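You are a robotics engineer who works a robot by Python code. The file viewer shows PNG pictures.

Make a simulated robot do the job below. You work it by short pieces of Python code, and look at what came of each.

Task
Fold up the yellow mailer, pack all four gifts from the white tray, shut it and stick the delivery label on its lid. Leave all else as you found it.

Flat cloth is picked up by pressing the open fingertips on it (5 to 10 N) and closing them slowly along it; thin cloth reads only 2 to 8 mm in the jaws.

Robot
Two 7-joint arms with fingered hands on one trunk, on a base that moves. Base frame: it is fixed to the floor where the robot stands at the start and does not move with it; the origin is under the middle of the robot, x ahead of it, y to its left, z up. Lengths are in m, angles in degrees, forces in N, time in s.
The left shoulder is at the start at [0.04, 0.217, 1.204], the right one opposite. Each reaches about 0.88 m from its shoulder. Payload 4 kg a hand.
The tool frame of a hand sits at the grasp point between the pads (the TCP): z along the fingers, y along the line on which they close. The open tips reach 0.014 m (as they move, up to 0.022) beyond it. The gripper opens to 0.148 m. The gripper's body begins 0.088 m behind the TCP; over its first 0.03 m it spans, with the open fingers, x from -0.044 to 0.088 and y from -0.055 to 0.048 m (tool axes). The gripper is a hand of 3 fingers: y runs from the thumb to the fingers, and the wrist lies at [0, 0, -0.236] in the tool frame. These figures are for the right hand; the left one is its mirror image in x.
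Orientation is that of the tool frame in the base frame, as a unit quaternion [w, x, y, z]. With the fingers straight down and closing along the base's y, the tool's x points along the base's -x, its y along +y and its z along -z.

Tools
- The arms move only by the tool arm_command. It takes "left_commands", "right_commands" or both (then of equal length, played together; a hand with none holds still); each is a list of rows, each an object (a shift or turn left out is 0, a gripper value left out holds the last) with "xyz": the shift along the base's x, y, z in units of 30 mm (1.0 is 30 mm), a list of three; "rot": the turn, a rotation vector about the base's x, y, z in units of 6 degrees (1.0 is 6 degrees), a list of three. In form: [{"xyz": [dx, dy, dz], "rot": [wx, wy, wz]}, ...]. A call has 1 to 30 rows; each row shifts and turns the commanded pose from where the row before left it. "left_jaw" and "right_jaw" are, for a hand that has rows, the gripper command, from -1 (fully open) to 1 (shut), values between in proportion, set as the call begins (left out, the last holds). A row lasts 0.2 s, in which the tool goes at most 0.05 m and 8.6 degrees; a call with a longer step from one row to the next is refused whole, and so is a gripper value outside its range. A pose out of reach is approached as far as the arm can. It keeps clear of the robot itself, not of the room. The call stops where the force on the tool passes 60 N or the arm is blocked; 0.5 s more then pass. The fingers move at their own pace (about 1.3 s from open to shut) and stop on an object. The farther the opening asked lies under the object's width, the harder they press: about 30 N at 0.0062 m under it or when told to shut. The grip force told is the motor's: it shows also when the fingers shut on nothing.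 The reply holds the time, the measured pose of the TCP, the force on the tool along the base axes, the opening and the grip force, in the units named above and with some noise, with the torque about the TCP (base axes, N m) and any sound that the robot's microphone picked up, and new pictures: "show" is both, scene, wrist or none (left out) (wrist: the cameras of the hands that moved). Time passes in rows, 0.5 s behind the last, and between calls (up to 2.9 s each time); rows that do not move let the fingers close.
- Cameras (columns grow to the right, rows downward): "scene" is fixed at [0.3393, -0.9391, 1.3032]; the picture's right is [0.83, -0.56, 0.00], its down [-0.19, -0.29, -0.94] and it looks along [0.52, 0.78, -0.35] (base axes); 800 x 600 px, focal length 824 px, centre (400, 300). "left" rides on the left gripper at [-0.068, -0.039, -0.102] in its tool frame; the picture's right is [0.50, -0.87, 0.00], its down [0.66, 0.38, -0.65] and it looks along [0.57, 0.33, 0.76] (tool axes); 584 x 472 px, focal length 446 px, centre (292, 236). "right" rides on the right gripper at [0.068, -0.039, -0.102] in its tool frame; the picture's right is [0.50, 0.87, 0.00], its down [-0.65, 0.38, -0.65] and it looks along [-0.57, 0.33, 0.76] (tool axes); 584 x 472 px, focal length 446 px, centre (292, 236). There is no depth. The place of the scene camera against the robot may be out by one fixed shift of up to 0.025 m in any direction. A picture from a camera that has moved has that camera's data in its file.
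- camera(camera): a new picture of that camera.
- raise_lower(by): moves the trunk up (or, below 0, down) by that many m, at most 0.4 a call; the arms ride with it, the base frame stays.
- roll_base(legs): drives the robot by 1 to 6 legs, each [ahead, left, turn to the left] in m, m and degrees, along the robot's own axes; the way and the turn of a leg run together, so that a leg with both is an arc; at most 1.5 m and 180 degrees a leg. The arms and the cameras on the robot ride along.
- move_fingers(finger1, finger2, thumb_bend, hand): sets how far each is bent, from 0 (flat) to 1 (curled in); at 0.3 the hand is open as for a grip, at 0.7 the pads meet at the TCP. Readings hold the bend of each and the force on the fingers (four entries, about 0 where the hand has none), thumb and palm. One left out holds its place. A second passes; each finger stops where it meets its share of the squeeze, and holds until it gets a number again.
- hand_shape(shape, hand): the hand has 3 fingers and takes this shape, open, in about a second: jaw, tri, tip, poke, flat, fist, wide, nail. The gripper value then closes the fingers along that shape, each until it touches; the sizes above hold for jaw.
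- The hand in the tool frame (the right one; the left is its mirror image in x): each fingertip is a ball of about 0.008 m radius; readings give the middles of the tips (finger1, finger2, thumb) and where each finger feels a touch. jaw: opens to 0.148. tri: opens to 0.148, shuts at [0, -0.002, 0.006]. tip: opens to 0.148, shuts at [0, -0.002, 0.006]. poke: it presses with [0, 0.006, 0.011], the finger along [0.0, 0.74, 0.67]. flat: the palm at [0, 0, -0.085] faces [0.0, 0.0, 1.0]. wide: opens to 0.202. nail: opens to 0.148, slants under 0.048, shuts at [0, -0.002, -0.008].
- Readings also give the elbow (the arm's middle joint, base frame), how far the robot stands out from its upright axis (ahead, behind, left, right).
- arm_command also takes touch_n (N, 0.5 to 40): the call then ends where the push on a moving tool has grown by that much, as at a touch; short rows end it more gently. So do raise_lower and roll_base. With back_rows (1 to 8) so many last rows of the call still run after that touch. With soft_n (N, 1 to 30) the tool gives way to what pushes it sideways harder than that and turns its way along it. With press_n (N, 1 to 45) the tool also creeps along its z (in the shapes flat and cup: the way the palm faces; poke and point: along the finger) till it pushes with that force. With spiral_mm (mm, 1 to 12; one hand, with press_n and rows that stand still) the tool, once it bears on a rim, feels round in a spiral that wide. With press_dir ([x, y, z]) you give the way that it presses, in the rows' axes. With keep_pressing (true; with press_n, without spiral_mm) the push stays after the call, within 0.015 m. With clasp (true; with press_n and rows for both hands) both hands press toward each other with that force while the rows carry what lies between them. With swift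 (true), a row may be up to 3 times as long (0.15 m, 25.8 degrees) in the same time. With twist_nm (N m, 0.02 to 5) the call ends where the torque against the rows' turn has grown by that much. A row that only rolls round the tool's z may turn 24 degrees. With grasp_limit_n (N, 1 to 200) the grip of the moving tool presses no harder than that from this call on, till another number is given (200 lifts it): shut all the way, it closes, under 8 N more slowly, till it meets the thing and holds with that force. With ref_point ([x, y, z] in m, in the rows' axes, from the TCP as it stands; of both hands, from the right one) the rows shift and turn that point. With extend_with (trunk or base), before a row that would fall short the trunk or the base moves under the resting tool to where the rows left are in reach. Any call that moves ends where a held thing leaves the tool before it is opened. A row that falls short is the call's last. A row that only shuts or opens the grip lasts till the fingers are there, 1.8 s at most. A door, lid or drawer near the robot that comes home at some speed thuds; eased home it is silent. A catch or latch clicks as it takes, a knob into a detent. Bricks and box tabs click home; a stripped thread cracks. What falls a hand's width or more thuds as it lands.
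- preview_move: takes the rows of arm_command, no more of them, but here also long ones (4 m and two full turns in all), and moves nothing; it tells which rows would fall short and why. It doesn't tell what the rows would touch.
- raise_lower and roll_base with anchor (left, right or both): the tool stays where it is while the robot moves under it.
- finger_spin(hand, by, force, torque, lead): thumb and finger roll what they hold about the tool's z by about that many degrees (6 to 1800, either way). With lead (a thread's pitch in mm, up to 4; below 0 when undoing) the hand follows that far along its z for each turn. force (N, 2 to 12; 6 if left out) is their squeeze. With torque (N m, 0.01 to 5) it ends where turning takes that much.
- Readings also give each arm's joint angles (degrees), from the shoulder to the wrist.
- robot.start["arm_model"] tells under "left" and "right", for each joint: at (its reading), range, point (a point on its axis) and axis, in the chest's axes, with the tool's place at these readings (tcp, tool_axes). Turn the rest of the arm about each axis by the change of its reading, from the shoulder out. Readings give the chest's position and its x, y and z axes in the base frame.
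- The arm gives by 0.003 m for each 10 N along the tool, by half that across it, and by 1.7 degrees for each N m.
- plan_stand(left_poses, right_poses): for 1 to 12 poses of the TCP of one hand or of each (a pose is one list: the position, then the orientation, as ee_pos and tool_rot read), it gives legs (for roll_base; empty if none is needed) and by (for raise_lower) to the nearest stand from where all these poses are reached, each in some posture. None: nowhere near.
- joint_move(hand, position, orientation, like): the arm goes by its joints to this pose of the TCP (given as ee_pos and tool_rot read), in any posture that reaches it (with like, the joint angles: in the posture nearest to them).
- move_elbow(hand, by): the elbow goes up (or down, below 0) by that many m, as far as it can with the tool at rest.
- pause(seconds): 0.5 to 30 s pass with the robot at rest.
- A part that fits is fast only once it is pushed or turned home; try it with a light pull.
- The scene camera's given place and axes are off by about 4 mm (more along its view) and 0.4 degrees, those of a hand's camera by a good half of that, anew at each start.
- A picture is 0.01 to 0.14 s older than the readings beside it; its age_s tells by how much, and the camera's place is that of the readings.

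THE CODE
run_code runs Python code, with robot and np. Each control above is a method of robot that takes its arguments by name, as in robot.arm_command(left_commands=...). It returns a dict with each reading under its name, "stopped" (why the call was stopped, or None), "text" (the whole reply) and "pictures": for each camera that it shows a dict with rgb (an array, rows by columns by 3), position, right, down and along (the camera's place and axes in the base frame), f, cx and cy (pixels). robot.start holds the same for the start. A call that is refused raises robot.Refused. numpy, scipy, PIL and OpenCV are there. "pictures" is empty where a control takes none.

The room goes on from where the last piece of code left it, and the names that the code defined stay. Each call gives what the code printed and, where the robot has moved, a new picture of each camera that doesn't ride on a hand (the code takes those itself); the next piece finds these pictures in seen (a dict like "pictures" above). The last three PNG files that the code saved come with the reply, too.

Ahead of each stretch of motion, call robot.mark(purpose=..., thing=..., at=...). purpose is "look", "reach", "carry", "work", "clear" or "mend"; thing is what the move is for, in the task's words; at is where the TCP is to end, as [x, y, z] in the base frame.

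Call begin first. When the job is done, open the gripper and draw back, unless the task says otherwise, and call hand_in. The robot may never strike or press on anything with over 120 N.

Request:
begin()

```text
The code runs in /workdir/runs/start0.
clock: 0.0
left_ee_pos: [0.4204, 0.1696, 1.1026]
left_tool_rot: [0.0, 0.0, 1.0, 0.0]
left_ft_force: [0.1, -0.5, -0.2]
left_wrist_torque: [-0.01, -0.02, 0.02]
left_opening: 0.1479
left_grasp_force: 0.0
left_shape: jaw
left_bend: [0.3, 0.3, 0.3]
left_finger forces: [0.1, 0.0, 0.0, 0.0, 0.0, 0.1]
left_fingertips: [[-0.0709, 0.0416, 0.0068], [0.0709, 0.0415, 0.0058], [0.0002, -0.0826, 0.0058]]
left_joint angles: [104.8, 40.2, -83.1, 115.5, -115.8, 123.9, -55.6]
left_elbow: [0.3245, 0.4307, 1.2834]
right_ee_pos: [0.3914, -0.2268, 1.1192]
right_tool_rot: [0.0, 0.001, 1.0, -0.001]
right_ft_force: [0.5, -0.1, -0.3]
right_wrist_torque: [0.01, -0.04, -0.01]
right_opening: 0.1481
right_grasp_force: 0.0
right_shape: jaw
right_bend: [0.3, 0.3, 0.3]
right_finger forces: [0.1, 0.0, 0.0, 0.0, 0.0, 0.1]
right_fingertips: [[0.0716, 0.04, 0.0061], [-0.0714, 0.0409, 0.0056], [-0.0003, -0.0824, 0.0054]]
right_joint angles: [100.6, 48.9, -72.3, 120.7, -122.9, 138.1, 113.4]
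right_elbow: [0.2966, -0.471, 1.2589]
trunk travel left (down, up): [-0.375, 0.131]
robot x, y, heading: [0.0023, -0.0032, -0.1]
stands out: [0.514, 0.276, 0.495, 0.545]
chest position: [0.0052, -0.0002, 1.2037]
chest axes: [[1.0, 0.0, -0.0043], [0.0, 1.0, 0.0003], [0.0043, -0.0003, 1.0]]
at 0 s; pictures: scene
```

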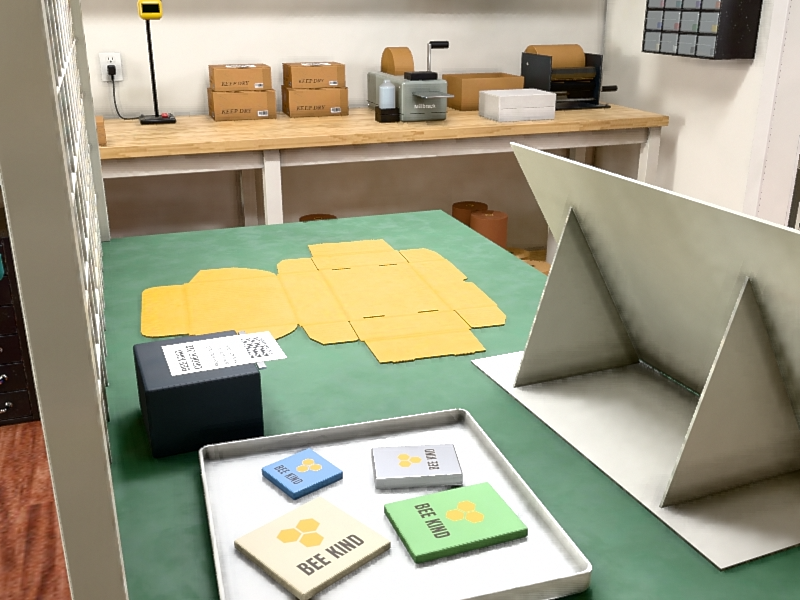

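```python
from PIL import Image
import json, os
print(os.getcwd(), os.listdir('.'))
print({k:(v if k not in ('pictures','arm_model') else '...') for k,v in robot.start.items()})
print(robot.start['arm_model'])
pics={}
for c in ['scene','left','right']:
    r=robot.camera(camera=c)
    p=r['pictures'][c]; pics[c]=p
    print(c,{k:v for k,v in p.items() if k!='rgb'})
    Image.fromarray(p['rgb']).save(f'{c}0.png')
print([m for m in dir(robot) if not m.startswith('_')])
```

```text
/workdir/runs/start0 ['now.json', '.link', '.new', '.mark', '.shown', 'printed.txt', 'pics']
{'stopped': None, 'text': 'clock: 0.0\nleft_ee_pos: [0.4204, 0.1696, 1.1026]\nleft_tool_rot: [0.0, 0.0, 1.0, 0.0]\nleft_ft_force: [0.1, -0.5, -0.2]\nleft_wrist_torque: [-0.01, -0.02, 0.02]\nleft_opening: 0.1479\nleft_grasp_force: 0.0\nleft_shape: jaw\nleft_bend: [0.3, 0.3, 0.3]\nleft_finger forces: [0.1, 0.0, 0.0, 0.0, 0.0, 0.1]\nleft_fingertips: [[-0.0709, 0.0416, 0.0068], [0.0709, 0.0415, 0.0058], [0.0002, -0.0826, 0.0058]]\nleft_joint angles: [104.8, 40.2, -83.1, 115.5, -115.8, 123.9, -55.6]\nleft_elbow: [0.3245, 0.4307, 1.2834]\nright_ee_pos: [0.3914, -0.2268, 1.1192]\nright_tool_rot: [0.0, 0.001, 1.0, -0.001]\nright_ft_force: [0.5, -0.1, -0.3]\nright_wrist_torque: [0.01, -0.04, -0.01]\nright_opening: 0.1481\nright_grasp_force: 0.0\nright_shape: jaw\nright_bend: [0.3, 0.3, 0.3]\nright_finger forces: [0.1, 0.0, 0.0, 0.0, 0.0, 0.1]\nright_fingertips: [[0.0716, 0.04, 0.0061], [-0.0714, 0.0409, 0.0056], [-0.0003, -0.0824, 0.0054]]\nright_joint angles: [100.6, 48.9, -72.3, 120.7, -122.9, 138.1, 113.4]\nright_elbow: [0.2966, -0.471, 1.2589]\ntrunk travel left (down, up): [-0.375, 0.131]\nrobot x, y, heading: [0.0023, -0.0032, -0.1]\nstands out: [0.514, 0.276, 0.495, 0.545]\nchest position: [0.0052, -0.0002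, 1.2037]\nchest axes: [[1.0, 0.0, -0.0043], [0.0, 1.0, 0.0003], [0.0043, -0.0003, 1.0]]', 'clock': 0.0, 'left_ee_pos': [0.4204, 0.1696, 1.1026], 'left_tool_rot': [0.0, 0.0, 1.0, 0.0], 'left_ft_force': [0.1, -0.5, -0.2], 'left_wrist_torque': [-0.01, -0.02, 0.02], 'left_opening': 0.1479, 'left_grasp_force': 0.0, 'left_shape': 'jaw', 'left_bend': [0.3, 0.3, 0.3], 'left_finger forces': [0.1, 0.0, 0.0, 0.0, 0.0, 0.1], 'left_fingertips': [[-0.0709, 0.0416, 0.0068], [0.0709, 0.0415, 0.0058], [0.0002, -0.0826, 0.0058]], 'left_joint angles': [104.8, 40.2, -83.1, 115.5, -115.8, 123.9, -55.6], 'left_elbow': [0.3245, 0.4307, 1.2834], 'right_ee_pos': [0.3914, -0.2268, 1.1192], 'right_tool_rot': [0.0, 0.001, 1.0, -0.001], 'right_ft_force': [0.5, -0.1, -0.3], 'right_wrist_torque': [0.01, -0.04, -0.01], 'right_opening': 0.1481, 'right_grasp_force': 0.0, 'right_shape': 'jaw', 'right_bend': [0.3, 0.3, 0.3], 'right_finger forces': [0.1, 0.0, 0.0, 0.0, 0.0, 0.1], 'right_fingertips': [[0.0716, 0.04, 0.0061], [-0.0714, 0.0409, 0.0056], [-0.0003, -0.0824, 0.0054]], 'right_joint angles': [100.6, 48.9, -72.3, 120.7, -122.9, 138.1, 113.4], 'right_elbow': [0.2966, -0.471, 1.2589], 'trunk travel left (down, up)': [-0.375, 0.131], 'robot x, y, heading': [0.0023, -0.0032, -0.1], 'stands out': [0.514, 0.276, 0.495, 0.545], 'chest position': [0.0052, -0.0002, 1.2037], 'chest axes': [[1.0, 0.0, -0.0043], [0.0, 1.0, 0.0003], [0.0043, -0.0003, 1.0]], 'pictures': '...', 'arm_model': '...'}
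{'left': {'at': [104.85, 40.18, -83.11, 115.53, -115.82, 123.88, -55.64], 'range': [[-66.0, 170.0], [-23.0, 147.0], [-147.0, 147.0], [2.0, 144.0], [-164.0, 164.0], [-164.0, 164.0], [-172.0, 172.0]], 'point': [[0.0349, 0.1468, 0.0009], [0.0349, 0.2169, 0.0009], [0.1157, 0.2876, 0.0227], [0.322, 0.4297, 0.082], [0.3684, 0.3519, 0.1061], [0.4084, 0.1701, 0.1381], [0.4089, 0.1701, 0.0831]], 'axis': [[0.0, -1.0, 0.0003], [-0.2603, 0.0003, 0.9655], [-0.7377, -0.6452, -0.1987], [0.3332, -0.0919, -0.9384], [-0.2119, 0.9625, -0.1695], [0.4845, 0.7151, 0.5039], [-0.0077, 0.0, 1.0]], 'slides': [False, False, False, False, False, False, False], 'tcp': [0.4103, 0.1701, -0.0975], 'tool_axes': [[-1.0, -0.0006, -0.0077], [-0.0006, 1.0, 0.0], [0.0077, 0.0, -1.0]]}, 'right': {'at': [100.59, 48.91, -72.28, 120.66, -122.87, 138.14, 113.37], 'range': [[-66.0, 170.0], [-23.0, 147.0], [-147.0, 147.0], [2.0, 144.0], [-164.0, 164.0], [-164.0, 164.0], [-172.0, 172.0]], 'point': [[0.0349, -0.1461, 0.001], [0.0349, -0.2162, 0.001], [0.1056, -0.2988, 0.0146], [0.2901, -0.4726, 0.0593], [0.337, -0.4005, 0.0967], [0.3801, -0.2261, 0.1552], [0.3805, -0.2261, 0.1002]], 'axis': [[0.0, -1.0, 0.0003], [0.188, -0.0003, -0.9822], [0.6456, -0.7536, 0.1238], [-0.4044, -0.1998, 0.8925], [0.2281, 0.923, 0.31], [-0.34, 0.7948, -0.5027], [0.0074, 0.0, -1.0]], 'slides': [False, False, False, False, False, False, False], 'tcp': [0.3819, -0.2261, -0.0804], 'tool_axes': [[-1.0, -0.0002, -0.0074], [-0.0002, 1.0, 0.0], [0.0074, 0.0, -1.0]]}}
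scene {'position': array([ 0.3393, -0.9391,  1.3032]), 'right': array([ 0.8314, -0.5556,  0.    ]), 'down': array([-0.1941, -0.2905, -0.937 ]), 'along': array([ 0.5206,  0.779 , -0.3494]), 'f': 824.2, 'cx': 400.0, 'cy': 300.0, 'age_s': 0.071}
left {'position': array([0.488 , 0.1305, 1.2036]), 'right': array([-0.4988, -0.8667, -0.001 ]), 'down': array([-0.6563,  0.377 ,  0.6535]), 'along': array([-0.5661,  0.3266, -0.7569]), 'f': 446.0, 'cx': 292.0, 'cy': 236.0, 'age_s': 0.035}
right {'position': array([ 0.3234, -0.2668,  1.2207]), 'right': array([-0.4995,  0.8663,  0.0013]), 'down': array([0.6559, 0.3772, 0.6538]), 'along': array([ 0.5659,  0.3274, -0.7567]), 'f': 446.0, 'cx': 292.0, 'cy': 236.0, 'age_s': 0.016}
['Refused', 'start']
at 0 s; pictures: scene0.png, left0.png, right0.png
```

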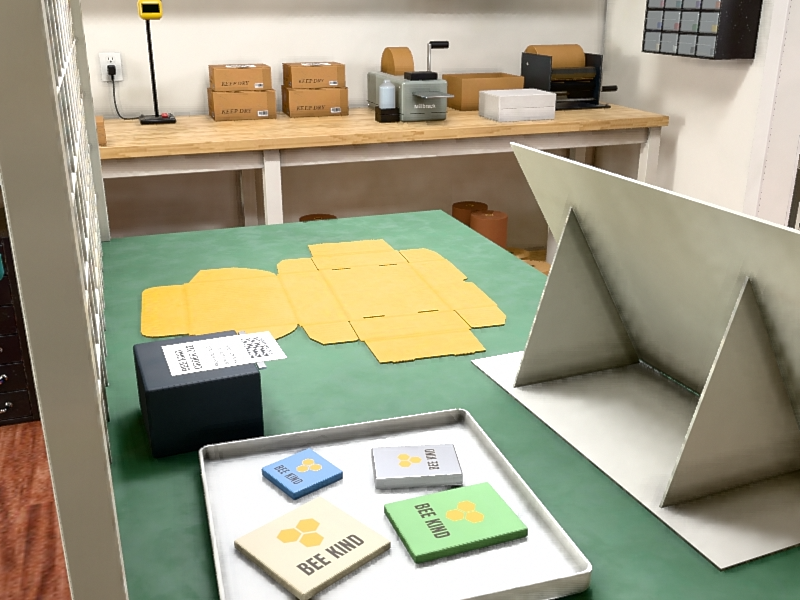

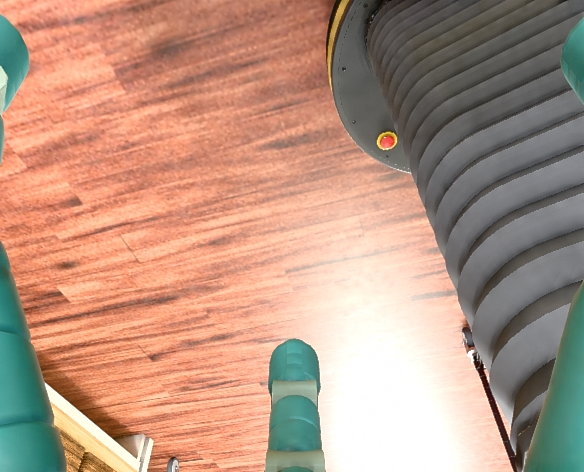

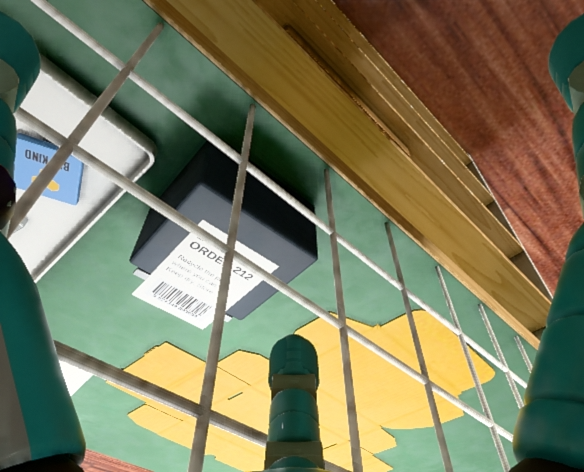

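```python
import cv2
def ray(p,u,v):
    d=p['along']+p['right']*(u-p['cx'])/p['f']+p['down']*(v-p['cy'])/p['f']
    return np.array(p['position']), d/np.linalg.norm(d)
def onz(p,u,v,z):
    o,d=ray(p,u,v); return o+d*(z-o[2])/d[2]
def proj(p,X):
    X=np.asarray(X,float)-p['position']
    z=X@p['along']
    return np.stack([p['cx']+p['f']*(X@p['right'])/z, p['cy']+p['f']*(X@p['down'])/z],-1)
def tri(obs):
    A=np.zeros((3,3));b=np.zeros(3)
    for p,u,v in obs:
        o,d=ray(p,u,v);M=np.eye(3)-np.outer(d,d);A+=M;b+=M@o
    X=np.linalg.solve(A,b)
    return X,[np.round(proj(p,X)-[u,v],1).tolist() for p,u,v in obs]
def crop(p,x0,y0,x1,y1,s,name,grid=20):
    im=p['rgb'] if isinstance(p,dict) else p
    c=cv2.resize(im[y0:y1,x0:x1],None,fx=s,fy=s,interpolation=cv2.INTER_CUBIC).copy()
    if grid:
        for x in range((x0//grid+1)*grid,x1,grid):
            X=int((x-x0+0.5)*s);cv2.line(c,(X,0),(X,8),(255,0,0),1);cv2.putText(c,str(x),(X-12,20),0,0.38,(255,0,0),1)
        for y in range((y0//grid+1)*grid,y1,grid):
            Y=int((y-y0+0.5)*s);cv2.line(c,(0,Y),(8,Y),(255,0,0),1);cv2.putText(c,str(y),(10,Y+4),0,0.38,(255,0,0),1)
    Image.fromarray(c).save(name)
crop(pics['scene'],120,220,520,400,3,'a.png')
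crop(pics['right'],80,120,520,472,2.5,'b.png')
crop(pics['scene'],120,320,620,600,2.4,'c.png')
```

```text
at 0 s; pictures: a.png, b.png, c.png
```

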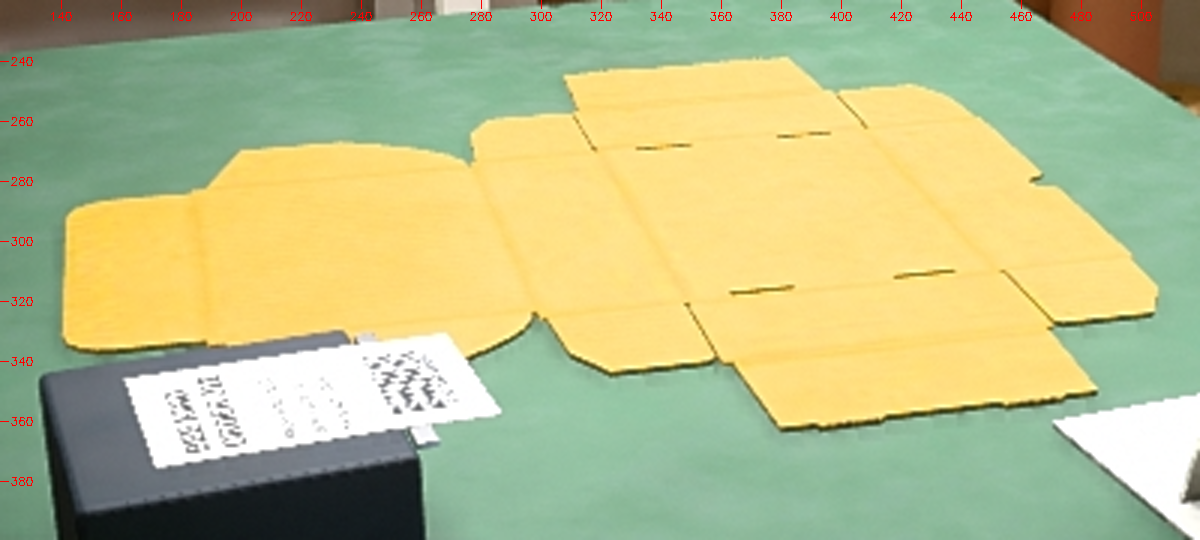

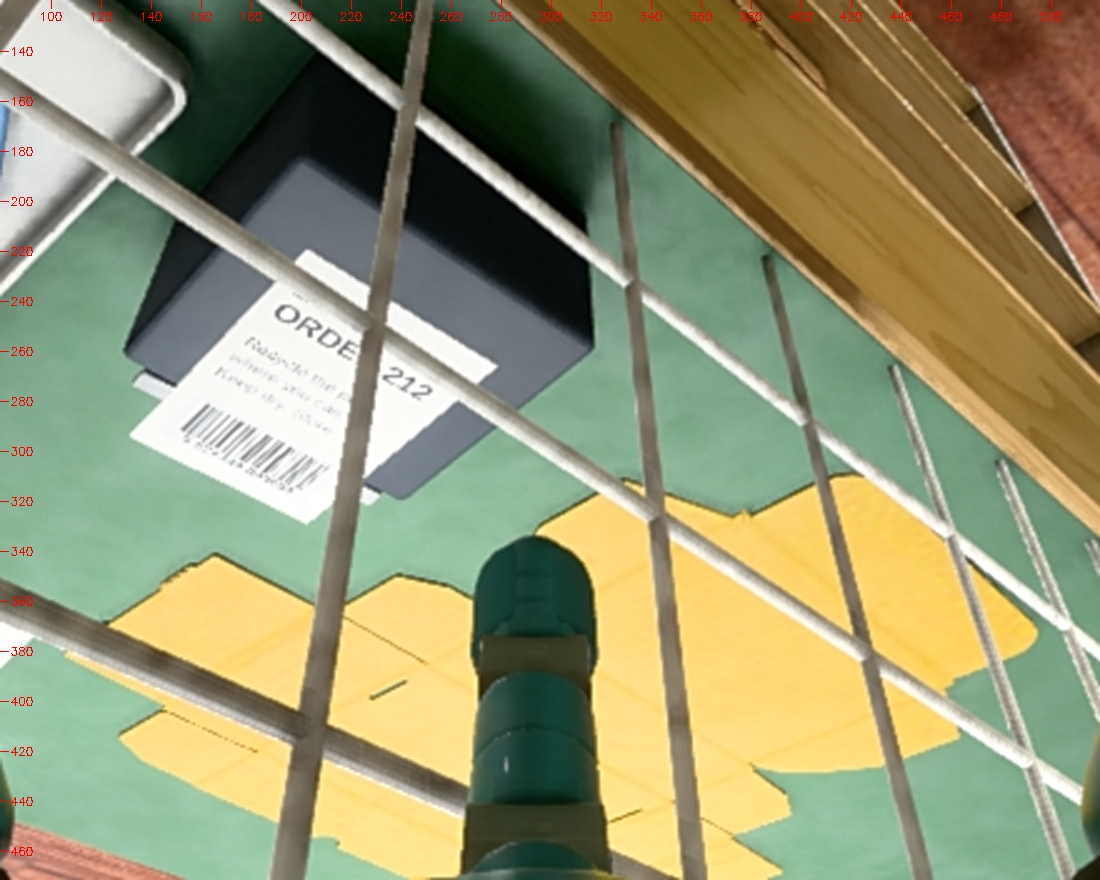

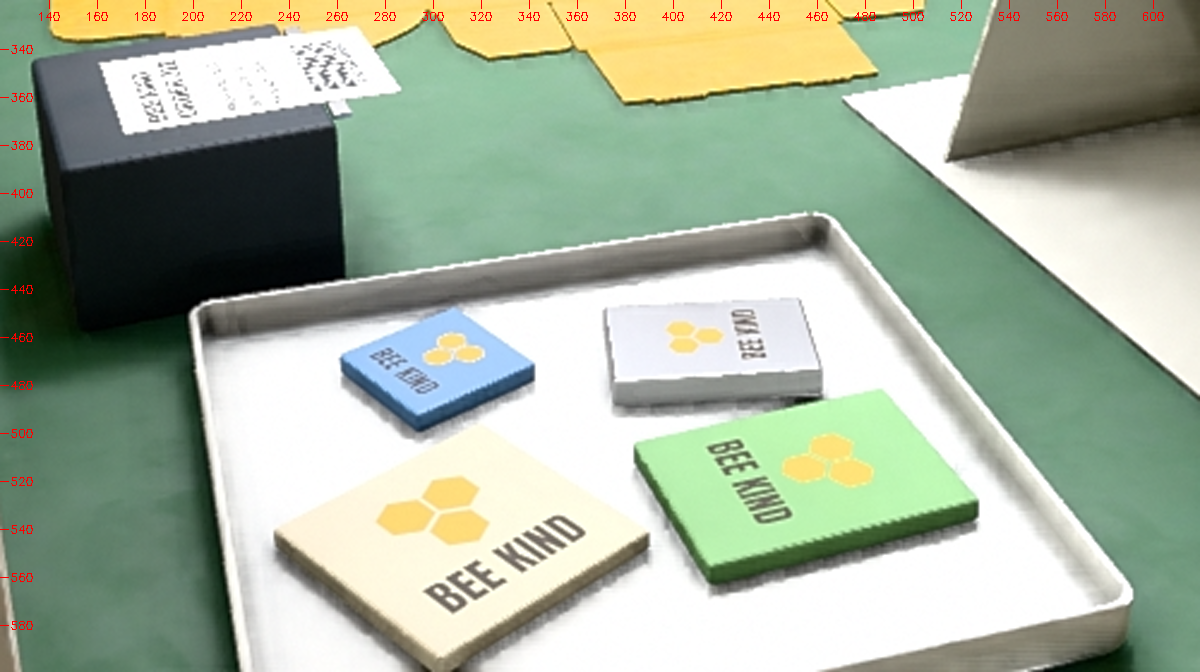

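```python
S=pics['scene'];R=pics['right']
def c2(x,y,x0,y0,s): return (x0+x/s-0.5,y0+y/s-0.5)
a=lambda x,y:c2(x,y,120,220,3); b=lambda x,y:c2(x,y,80,120,2.5)
for n,pa,pb in [('label near -y far x',(501,412),(130,436)),('label +y far',(446,334),(307,523)),('label -y near',(156,467),(305,250)),('label +y near',(124,378),(498,367)),
  ('flap corner lid-side',(781,429),(216,554)),('flap corner front',(1097,391),(65,655)),('ear front',(1154,312),(120,737)),('ear rear',(611,373),(400,576)),('slot',(730,293),(405,682))]:
    print(n,tri([(S,*a(*pa)),(R,*b(*pb))]))
```

```text
label near -y far x (array([ 0.66457456, -0.24000724,  0.95201658]), [[-2.7, 5.1], [-1.9, 6.2]])
label +y far (array([ 0.68032153, -0.16422038,  0.95115074]), [[-2.2, 4.3], [-1.4, 5.3]])
label -y near (array([ 0.55130805, -0.21852357,  0.95340028]), [[-4.1, 5.1], [-2.5, 7.4]])
label +y near (array([ 0.56690969, -0.14122006,  0.95253681]), [[-3.6, 4.8], [-2.1, 6.8]])
flap corner lid-side (array([ 0.82285599, -0.16754324,  0.87758111]), [[-1.8, 4.0], [-1.1, 4.1]])
flap corner front (array([ 0.95336243, -0.21033401,  0.87892274]), [[-1.1, 3.2], [-0.9, 3.1]])
ear front (array([ 1.03151787, -0.15563606,  0.87852766]), [[-0.9, 3.0], [-0.7, 2.8]])
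ear rear (array([ 0.79472803, -0.07605291,  0.87614436]), [[-1.7, 3.7], [-0.9, 3.9]])
slot (array([ 0.88341746, -0.02971326,  0.87891618]), [[-1.1, 2.9], [-0.6, 3.0]])
at 0 s; pictures: none, as the robot has not moved
```

```python
def topdown(p,z,x0,x1,y0,y1,res,name=None,grid=0.1,ret=False):
    # image: x up, y left
    xs=np.arange(x1,x0,-res); ys=np.arange(y1,y0,-res)
    X,Y=np.meshgrid(xs,ys,indexing='ij')
    P=np.stack([X,Y,np.full_like(X,z)],-1)
    uv=proj(p,P).astype(np.float32)
    dep=(P-p['position'])@p['along']
    uv[dep<0.01]=-10
    im=cv2.remap(p['rgb'],uv[...,0],uv[...,1],cv2.INTER_CUBIC).copy()
    if grid:
        ov=im.copy()
        for x in np.arange(np.ceil(x0/grid)*grid,x1,grid):
            r=int(round((x1-x)/res));cv2.line(ov,(0,r),(im.shape[1],r),(255,0,0),1);cv2.putText(im,f'{x:.2f}',(2,r-2),0,0.4,(255,0,0),1);cv2.putText(ov,f'{x:.2f}',(2,r-2),0,0.4,(255,0,0),1)
        for y in np.arange(np.ceil(y0/grid)*grid,y1,grid):
            c=int(round((y1-y)/res));cv2.line(ov,(c,0),(c,im.shape[0]),(255,0,0),1);cv2.putText(im,f'{y:.2f}',(c+2,12),0,0.4,(255,0,0),1);cv2.putText(ov,f'{y:.2f}',(c+2,12),0,0.4,(255,0,0),1)
        im=cv2.addWeighted(im,0.7,ov,0.3,0)
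    if name: Image.fromarray(im).save(name)
    if ret: return im
topdown(S,0.875,0.3,1.6,-0.9,0.8,0.0015,'a.png')
topdown(R,0.875,0.3,1.6,-0.9,0.8,0.0015,'b.png')
crop(S,0,0,400,600,2,'c.png')
```

```text
at 0 s; pictures: a.png, b.png, c.png
```

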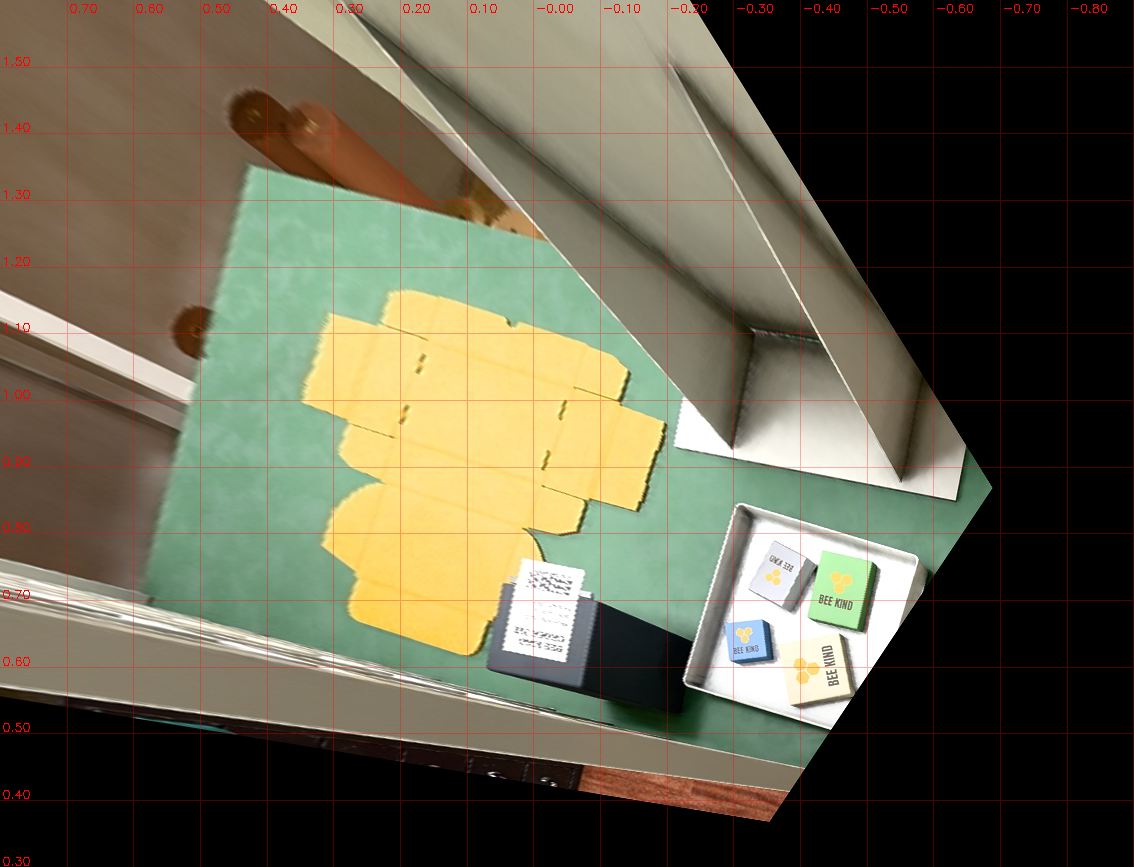

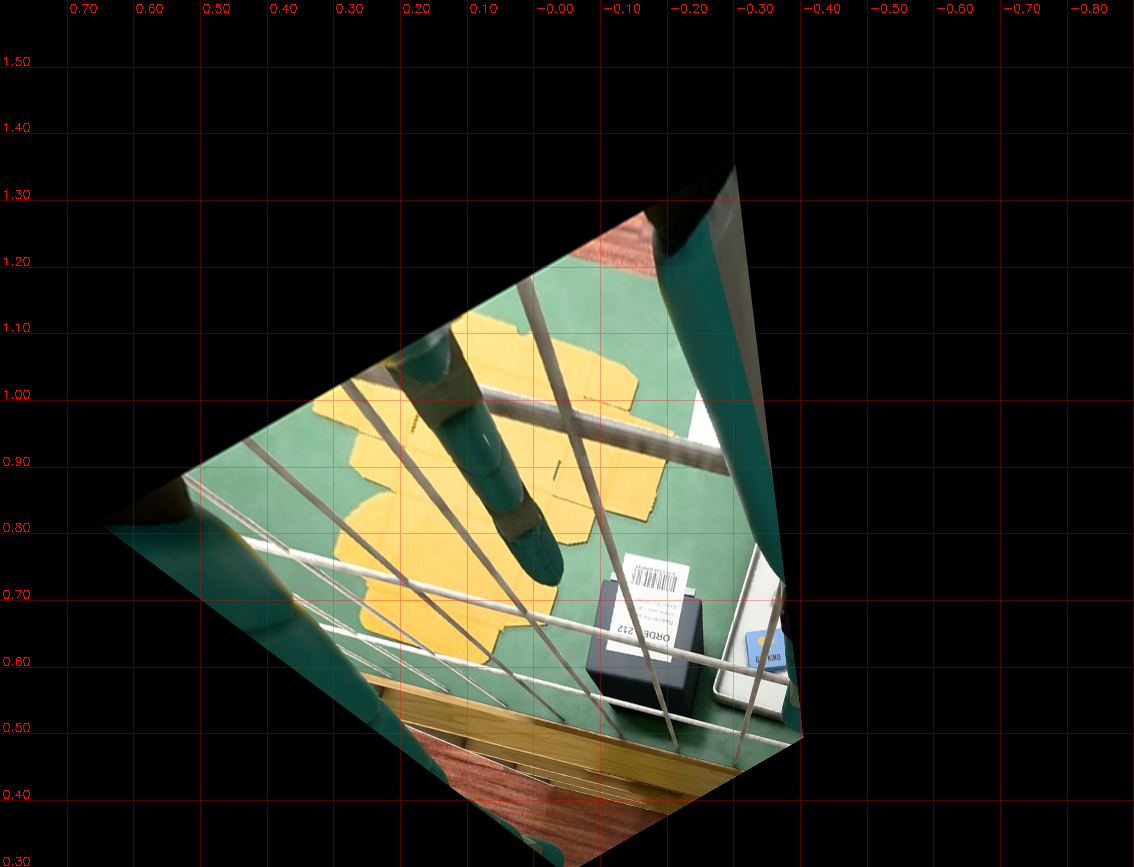

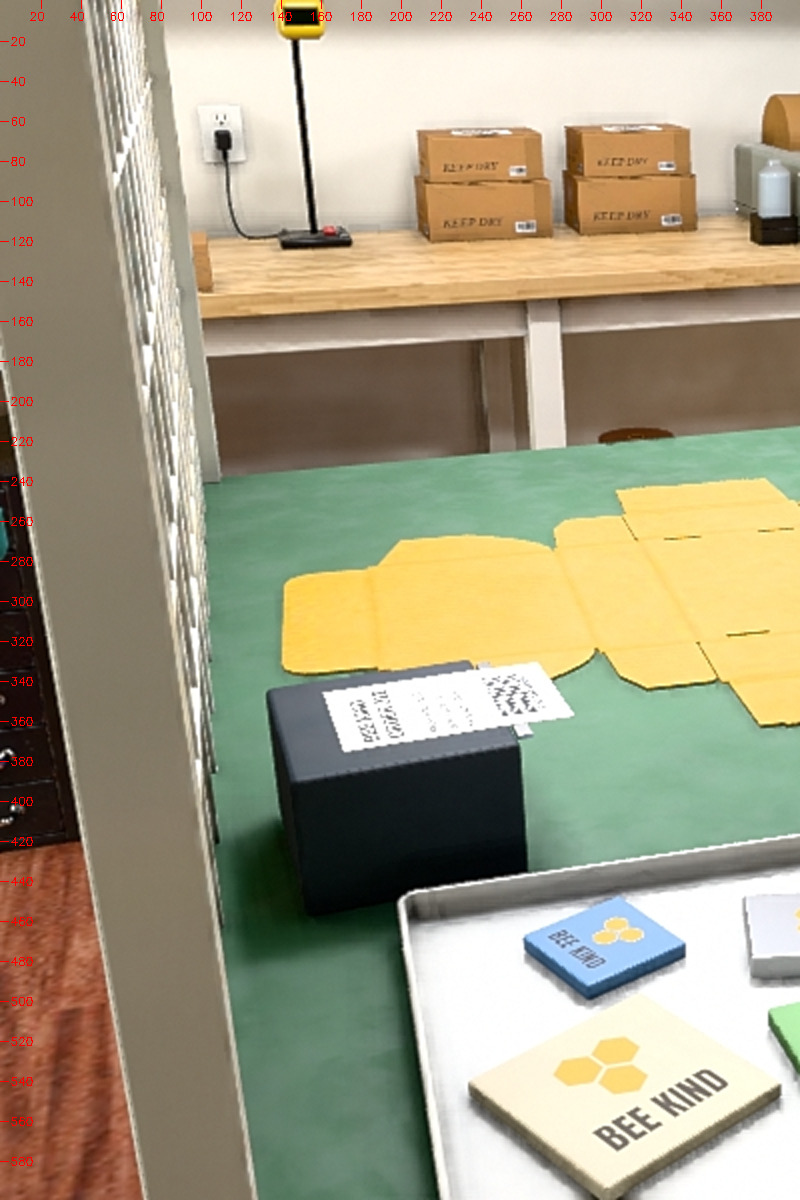

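```python
from scipy.spatial.transform import Rotation as Rot
TA=np.radians(-14.5)
U=np.array([np.cos(TA),np.sin(TA)]);V=np.array([-np.sin(TA),np.cos(TA)])
def uv2xy(u,v): return u*U+v*V
def xy2uv(p): return np.array([p[:2]@U,p[:2]@V])
def leg(p0,p1):
    # p=(x,y,heading deg) -> constant-twist leg
    h=np.radians(p0[2]);d=np.array(p1[:2])-np.array(p0[:2])
    d=np.array([[np.cos(h),np.sin(h)],[-np.sin(h),np.cos(h)]])@d
    th=np.radians(p1[2]-p0[2])
    if abs(th)>1e-6:
        A=np.array([[np.sin(th),-(1-np.cos(th))],[1-np.cos(th),np.sin(th)]])/th
        d=np.linalg.solve(A,d)
    return [round(float(d[0]),4),round(float(d[1]),4),round(float(np.degrees(th)),2)]
def P(u,v,h): return (*uv2xy(u,v),h+np.degrees(TA))
def snap(names=('left','right'),save=True):
    out={}
    for c in names:
        p=robot.camera(camera=c)['pictures'][c];out[c]=p;LOG.append((c,p))
        if save: Image.fromarray(p['rgb']).save(f'{c}.png')
    return out
LOG=[('scene',S),('left',pics['left']),('right',R)]
p0=(0.0023,-0.0032,-0.1);p1=P(-0.18,-0.03,5);p2=P(-0.2,-0.25,-85)
legs=[leg(p0,p1),leg(p1,p2)];print(legs,p2)
robot.mark(purpose='reach',thing='yellow mailer (drive round the table)',at=[float(p2[0]),float(p2[1])-0.4,1.12])
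r=robot.roll_base(legs=legs);print(r['text'])
c=snap()
```

```text
[[-0.1852, 0.0038, -9.4], [0.1401, -0.2015, -90.0]] (np.float64(-0.25622452908923193), np.float64(-0.19196090928363865), np.float64(-99.5))
clock: 9.6
left_ee_pos: [-0.1069, -0.6176, 1.1013]
left_tool_rot: [-0.001, 0.734, 0.679, 0.001]
left_ft_force: [-0.1, 0.0, -0.9]
left_wrist_torque: [-0.02, -0.02, 0.02]
left_opening: 0.1479
left_grasp_force: 0.1
left_shape: jaw
left_bend: [0.3, 0.3, 0.3]
left_finger forces: [0.0, 0.0, 0.0, 0.1, 0.1, 0.1]
left_fingertips: [[-0.0709, 0.0416, 0.0068], [0.0709, 0.0415, 0.0058], [0.0002, -0.0826, 0.0058]]
left_joint angles: [104.9, 40.2, -83.1, 115.5, -115.8, 123.9, -55.7]
left_elbow: [0.1557, -0.5459, 1.2824]
right_ee_pos: [-0.5004, -0.5587, 1.1189]
right_tool_rot: [0.0, 0.735, 0.679, 0.001]
right_ft_force: [0.1, -0.1, 0.5]
right_wrist_torque: [-0.04, -0.01, -0.01]
right_opening: 0.1481
right_grasp_force: 0.1
right_shape: jaw
right_bend: [0.3, 0.3, 0.3]
right_finger forces: [0.1, 0.0, 0.0, 0.1, 0.0, 0.0]
right_fingertips: [[0.0716, 0.04, 0.0061], [-0.0714, 0.0409, 0.0056], [-0.0003, -0.0824, 0.0054]]
right_joint angles: [100.6, 48.9, -72.3, 120.6, -122.8, 138.1, 113.3]
right_elbow: [-0.7385, -0.4443, 1.2593]
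trunk travel left (down, up): [-0.375, 0.131]
robot x, y, heading: [-0.2415, -0.1846, -94.5]
stands out: [0.514, 0.276, 0.495, 0.545]
chest position: [-0.2439, -0.1906, 1.2037]
chest axes: [[-0.0789, -0.9969, -0.0043], [0.9969, -0.0789, 0.0003], [-0.0006, -0.0042, 1.0]]
stops so far: 1
stopped in leg 2: the robot was blocked (the scanner: something stands in the base's way); the commanded pose is now the measured one
at 10 s; pictures: scene, left.png, right.png
```

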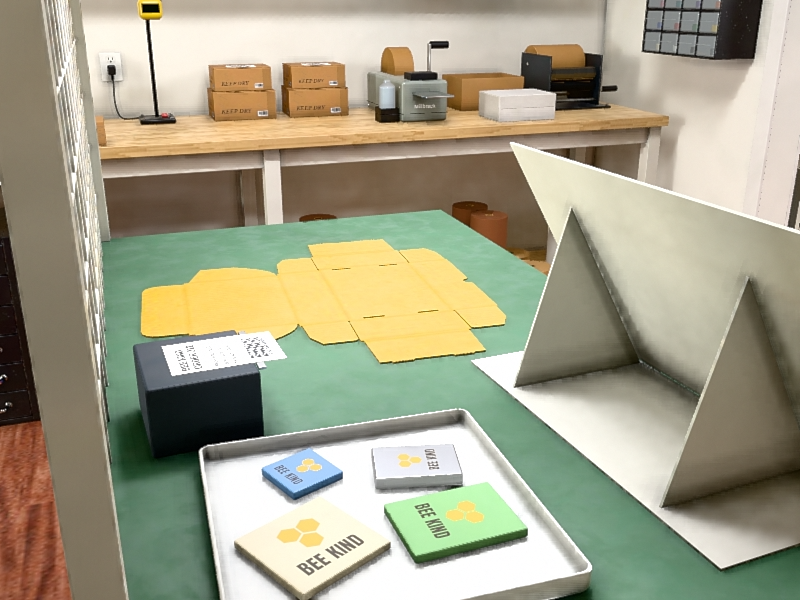

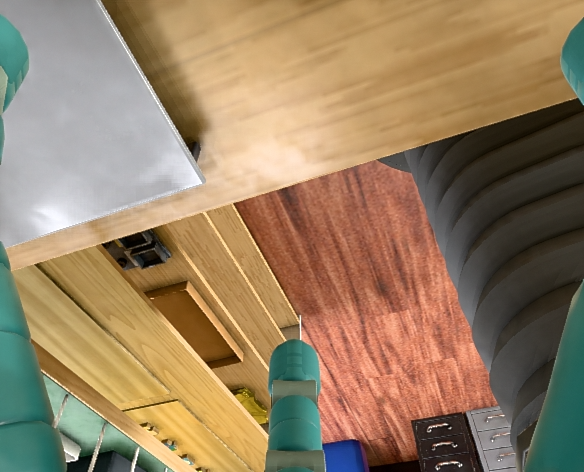

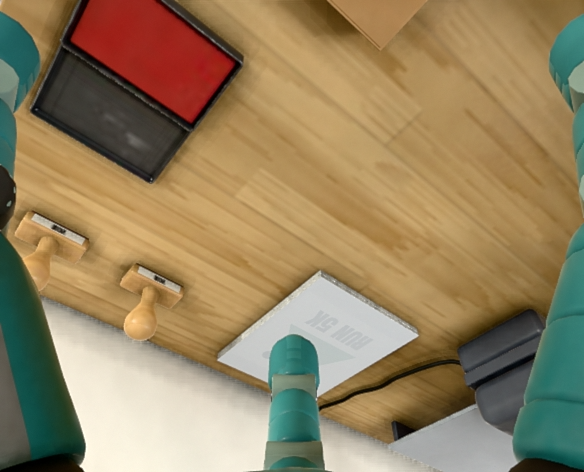

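```python
L=c['left'];R1=c['right']
def T(p): return np.round(np.r_[xy2uv(p),p[2]],3)
for z in (0.8,0.9):
    print(z,'bench edge',T(onz(L,15,270,z)),T(onz(L,578,100,z)),'scale',T(onz(L,200,183,z+0.03)),'wall',T(onz(R1,50,298,z)),T(onz(R1,400,450,z)))
print('floor things')
for n,(u,v) in dict(blue1=(325,443),blue2=(358,440),cab1=(413,420),cab2=(465,412),cab3=(497,407),tableleg=(300,335),shelf=(234,205)).items():
    print(n,T(onz(L,u,v,0)))
L0=pics['left']
for n,(u,v) in dict(a=(48,385),b=(145,465),c=(172,464),d=(467,335),e=(500,430)).items():
    print(n,T(onz(L0,u,v,0)),T(onz(L0,u,v,0.5)))
for n,(u,v) in dict(cab=(38,420),cab2=(0,424),roll=(540,255)).items():
    print(n,T(onz(S,u,v,0)))
for z in (0.8,0.85,0.9,0.95):
    print(z,T(onz(S,100,152,z)),T(onz(S,668,116,z)),T(onz(S,105,120,z)),T(onz(S,610,104,z)))
print(T(np.array(r['chest position'])))
crop(L,250,300,584,472,3,'a.png')
crop(S,400,0,800,300,3,'b.png')
crop(L0,0,300,584,472,2,'c.png')
```

```text
0.8 bench edge [ 0.495 -0.437  0.8  ] [-0.169 -0.438  0.8  ] scale [ 0.197 -0.492  0.83 ] wall [-0.35  -1.192  0.8  ] [ 0.399 -1.196  0.8  ]
0.9 bench edge [ 0.378 -0.502  0.9  ] [-0.121 -0.502  0.9  ] scale [ 0.15  -0.547  0.93 ] wall [-0.361 -1.053  0.9  ] [ 0.21  -1.056  0.9  ]
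floor things
blue1 [0.75  1.882 0.   ]
blue2 [0.556 1.911 0.   ]
cab1 [0.208 1.779 0.   ]
cab2 [-0.072  1.786  0.   ]
cab3 [-0.238  1.789  0.   ]
tableleg [0.543 0.836 0.   ]
shelf [0.515 0.085 0.   ]
a [-1.189  1.969  0.   ] [-0.512  1.254  0.5  ]
b [-2.181  1.95   0.   ] [-1.093  1.243  0.5  ]
c [-2.213  1.776  0.   ] [-1.111  1.142  0.5  ]
d [-1.322 -0.065  0.   ] [-0.59   0.066  0.5  ]
e [-2.286 -0.229  0.   ] [-1.153 -0.031  0.5  ]
cab [0.235 1.808 0.   ]
cab2 [0.121 1.82  0.   ]
roll [2.642 2.875 0.   ]
0.8 [0.525 2.131 0.8  ] [2.866 2.23  0.8  ] [0.551 2.911 0.8  ] [2.857 2.67  0.8  ]
0.85 [0.529 1.837 0.85 ] [2.638 1.926 0.85 ] [0.552 2.54  0.85 ] [2.629 2.323 0.85 ]
0.9 [0.533 1.544 0.9  ] [2.409 1.623 0.9  ] [0.553 2.169 0.9  ] [2.401 1.976 0.9  ]
0.95 [0.536 1.25  0.95 ] [2.18  1.319 0.95 ] [0.554 1.798 0.95 ] [2.173 1.628 0.95 ]
[-0.188 -0.246  1.204]
at 10 s; pictures: a.png, b.png, c.png
```

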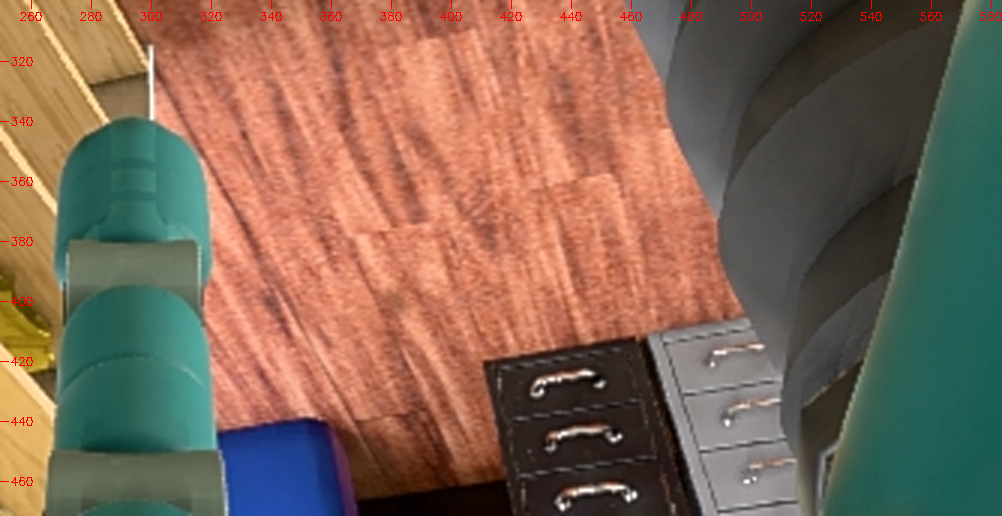

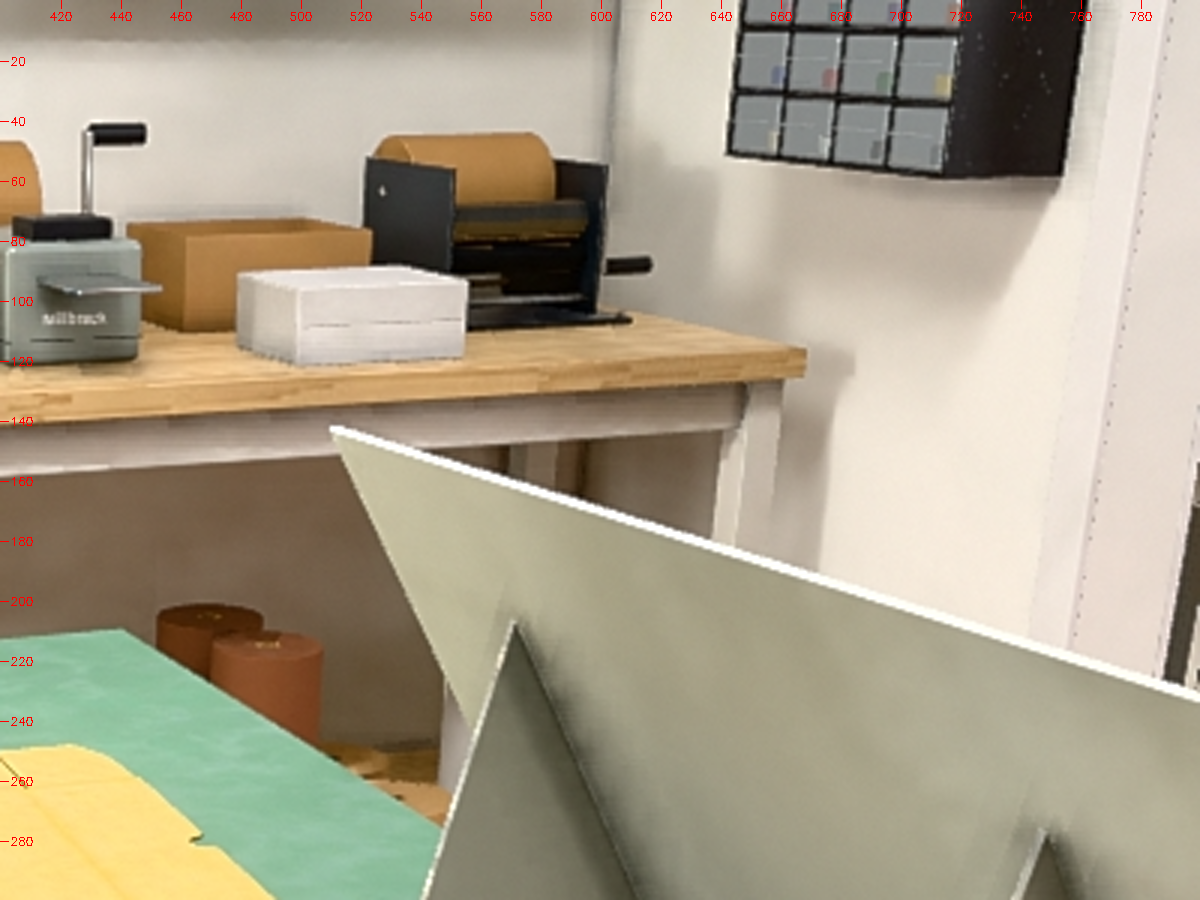

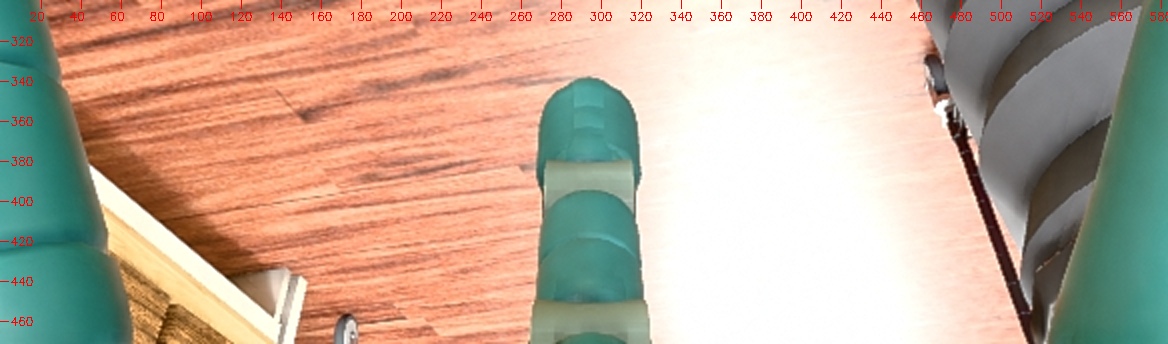

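```python
def base(r): return tuple(r['robot x, y, heading'])
p0=base(r);p1=P(-0.12,1.22,-90)
legs=[leg(p0,p1)];print(legs,p1)
robot.mark(purpose='reach',thing='yellow mailer (drive round the table)',at=[float(p1[0]),float(p1[1])-0.4,1.12])
r=robot.roll_base(legs=legs);print(r['text'])
c=snap();print(xy2uv(np.array(base(r))))
```

```text
[[-1.4496, 0.1948, -10.0]] (np.float64(0.18928588810104563), np.float64(1.2111857217478246), np.float64(-104.5))
clock: 17.1
left_ee_pos: [0.2633, 0.774, 1.101]
left_tool_rot: [-0.001, 0.803, 0.596, 0.002]
left_ft_force: [-0.6, -0.3, 0.9]
left_wrist_torque: [-0.02, -0.03, 0.02]
left_opening: 0.1479
left_grasp_force: 0.1
left_shape: jaw
left_bend: [0.3, 0.3, 0.3]
left_finger forces: [0.1, 0.1, 0.0, 0.0, 0.1, 0.0]
left_fingertips: [[-0.0709, 0.0416, 0.0068], [0.0709, 0.0415, 0.0058], [0.0002, -0.0826, 0.0058]]
left_joint angles: [104.8, 40.1, -83.2, 115.4, -115.8, 123.9, -55.7]
left_elbow: [0.5382, 0.7885, 1.2855]
right_ee_pos: [-0.1089, 0.9163, 1.1174]
right_tool_rot: [-0.001, 0.803, 0.596, 0.001]
right_ft_force: [-0.1, -0.3, -1.0]
right_wrist_torque: [0.06, -0.01, -0.01]
right_opening: 0.1481
right_grasp_force: 0.1
right_shape: jaw
right_bend: [0.3, 0.3, 0.3]
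right_finger forces: [0.1, 0.1, 0.0, 0.0, 0.0, 0.1]
right_fingertips: [[0.0716, 0.04, 0.0061], [-0.0714, 0.0409, 0.0056], [-0.0003, -0.0824, 0.0054]]
right_joint angles: [100.6, 48.9, -72.3, 120.5, -122.9, 138.1, 113.3]
right_elbow: [-0.3171, 1.0794, 1.2591]
trunk travel left (down, up): [-0.375, 0.131]
robot x, y, heading: [0.223, 1.2248, -106.8]
stands out: [0.516, 0.276, 0.495, 0.545]
chest position: [0.2205, 1.2203, 1.2028]
chest axes: [[-0.2901, -0.957, -0.0051], [0.957, -0.2901, 0.0003], [-0.0017, -0.0048, 1.0]]
stops so far: 1
[-0.09076851  1.24162197]
at 17 s; pictures: scene, left.png, right.png
```

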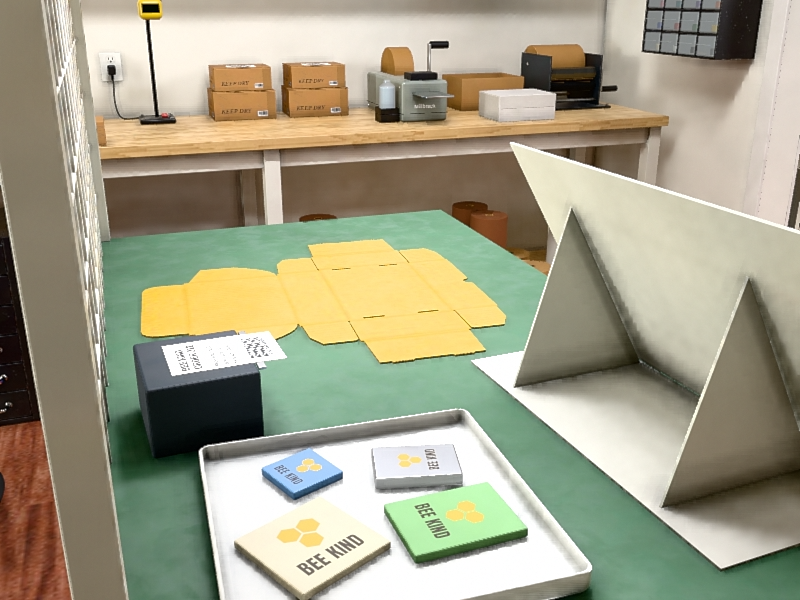

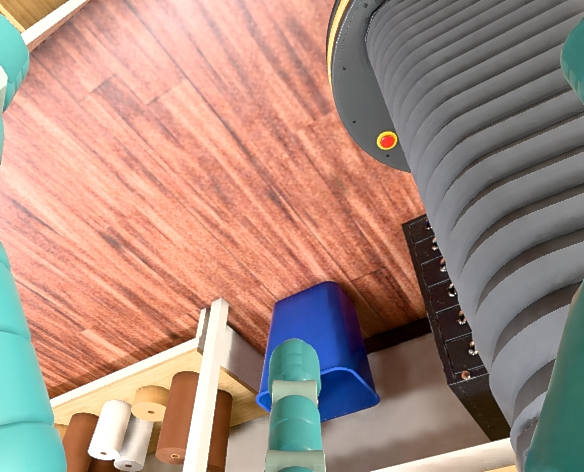

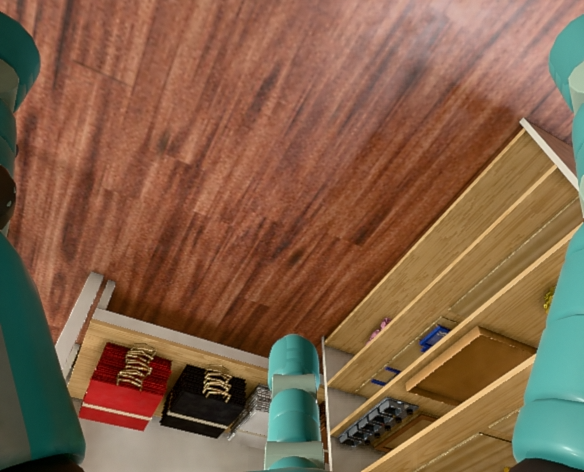

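```python
L=c['left'];R1=c['right']
for n,(u,v) in dict(tabside1=(27,45),tabside2=(85,0),leg=(217,298),leg2=(203,310),bin=(277,300),bin2=(333,281),cab=(403,224),cab2=(426,215),base=(400,330)).items():
    print(n,T(onz(L,u,v,0)))
for n,(u,v) in dict(tabcorner=(523,119),tabcorner2=(323,337),benchleg=(95,272)).items():
    print(n,T(onz(R1,u,v,0)))
for z in (0.75,0.8,0.87):
    print(T(onz(L,375,468,z)),T(onz(L,508,440,z)))
topdown(L,0.0,-0.5,2.5,-0.5,2.6,0.003,'a.png',grid=0.5)
```

```text
tabside1 [0.808 0.706 0.   ]
tabside2 [0.596 0.714 0.   ]
leg [1.012 1.749 0.   ]
leg2 [1.109 1.778 0.   ]
bin [0.813 1.89  0.   ]
bin2 [0.565 1.913 0.   ]
cab [0.219 1.79  0.   ]
cab2 [0.137 1.795 0.   ]
base [0.468 2.342 0.   ]
tabcorner [0.513 0.719 0.   ]
tabcorner2 [ 0.521 -0.464  0.   ]
benchleg [-0.47  -0.515  0.   ]
[0.459 1.825 0.75 ] [0.143 1.846 0.75 ]
[0.41  1.706 0.8  ] [0.13  1.725 0.8  ]
[0.342 1.539 0.87 ] [0.11  1.555 0.87 ]
at 17 s; pictures: a.png
```

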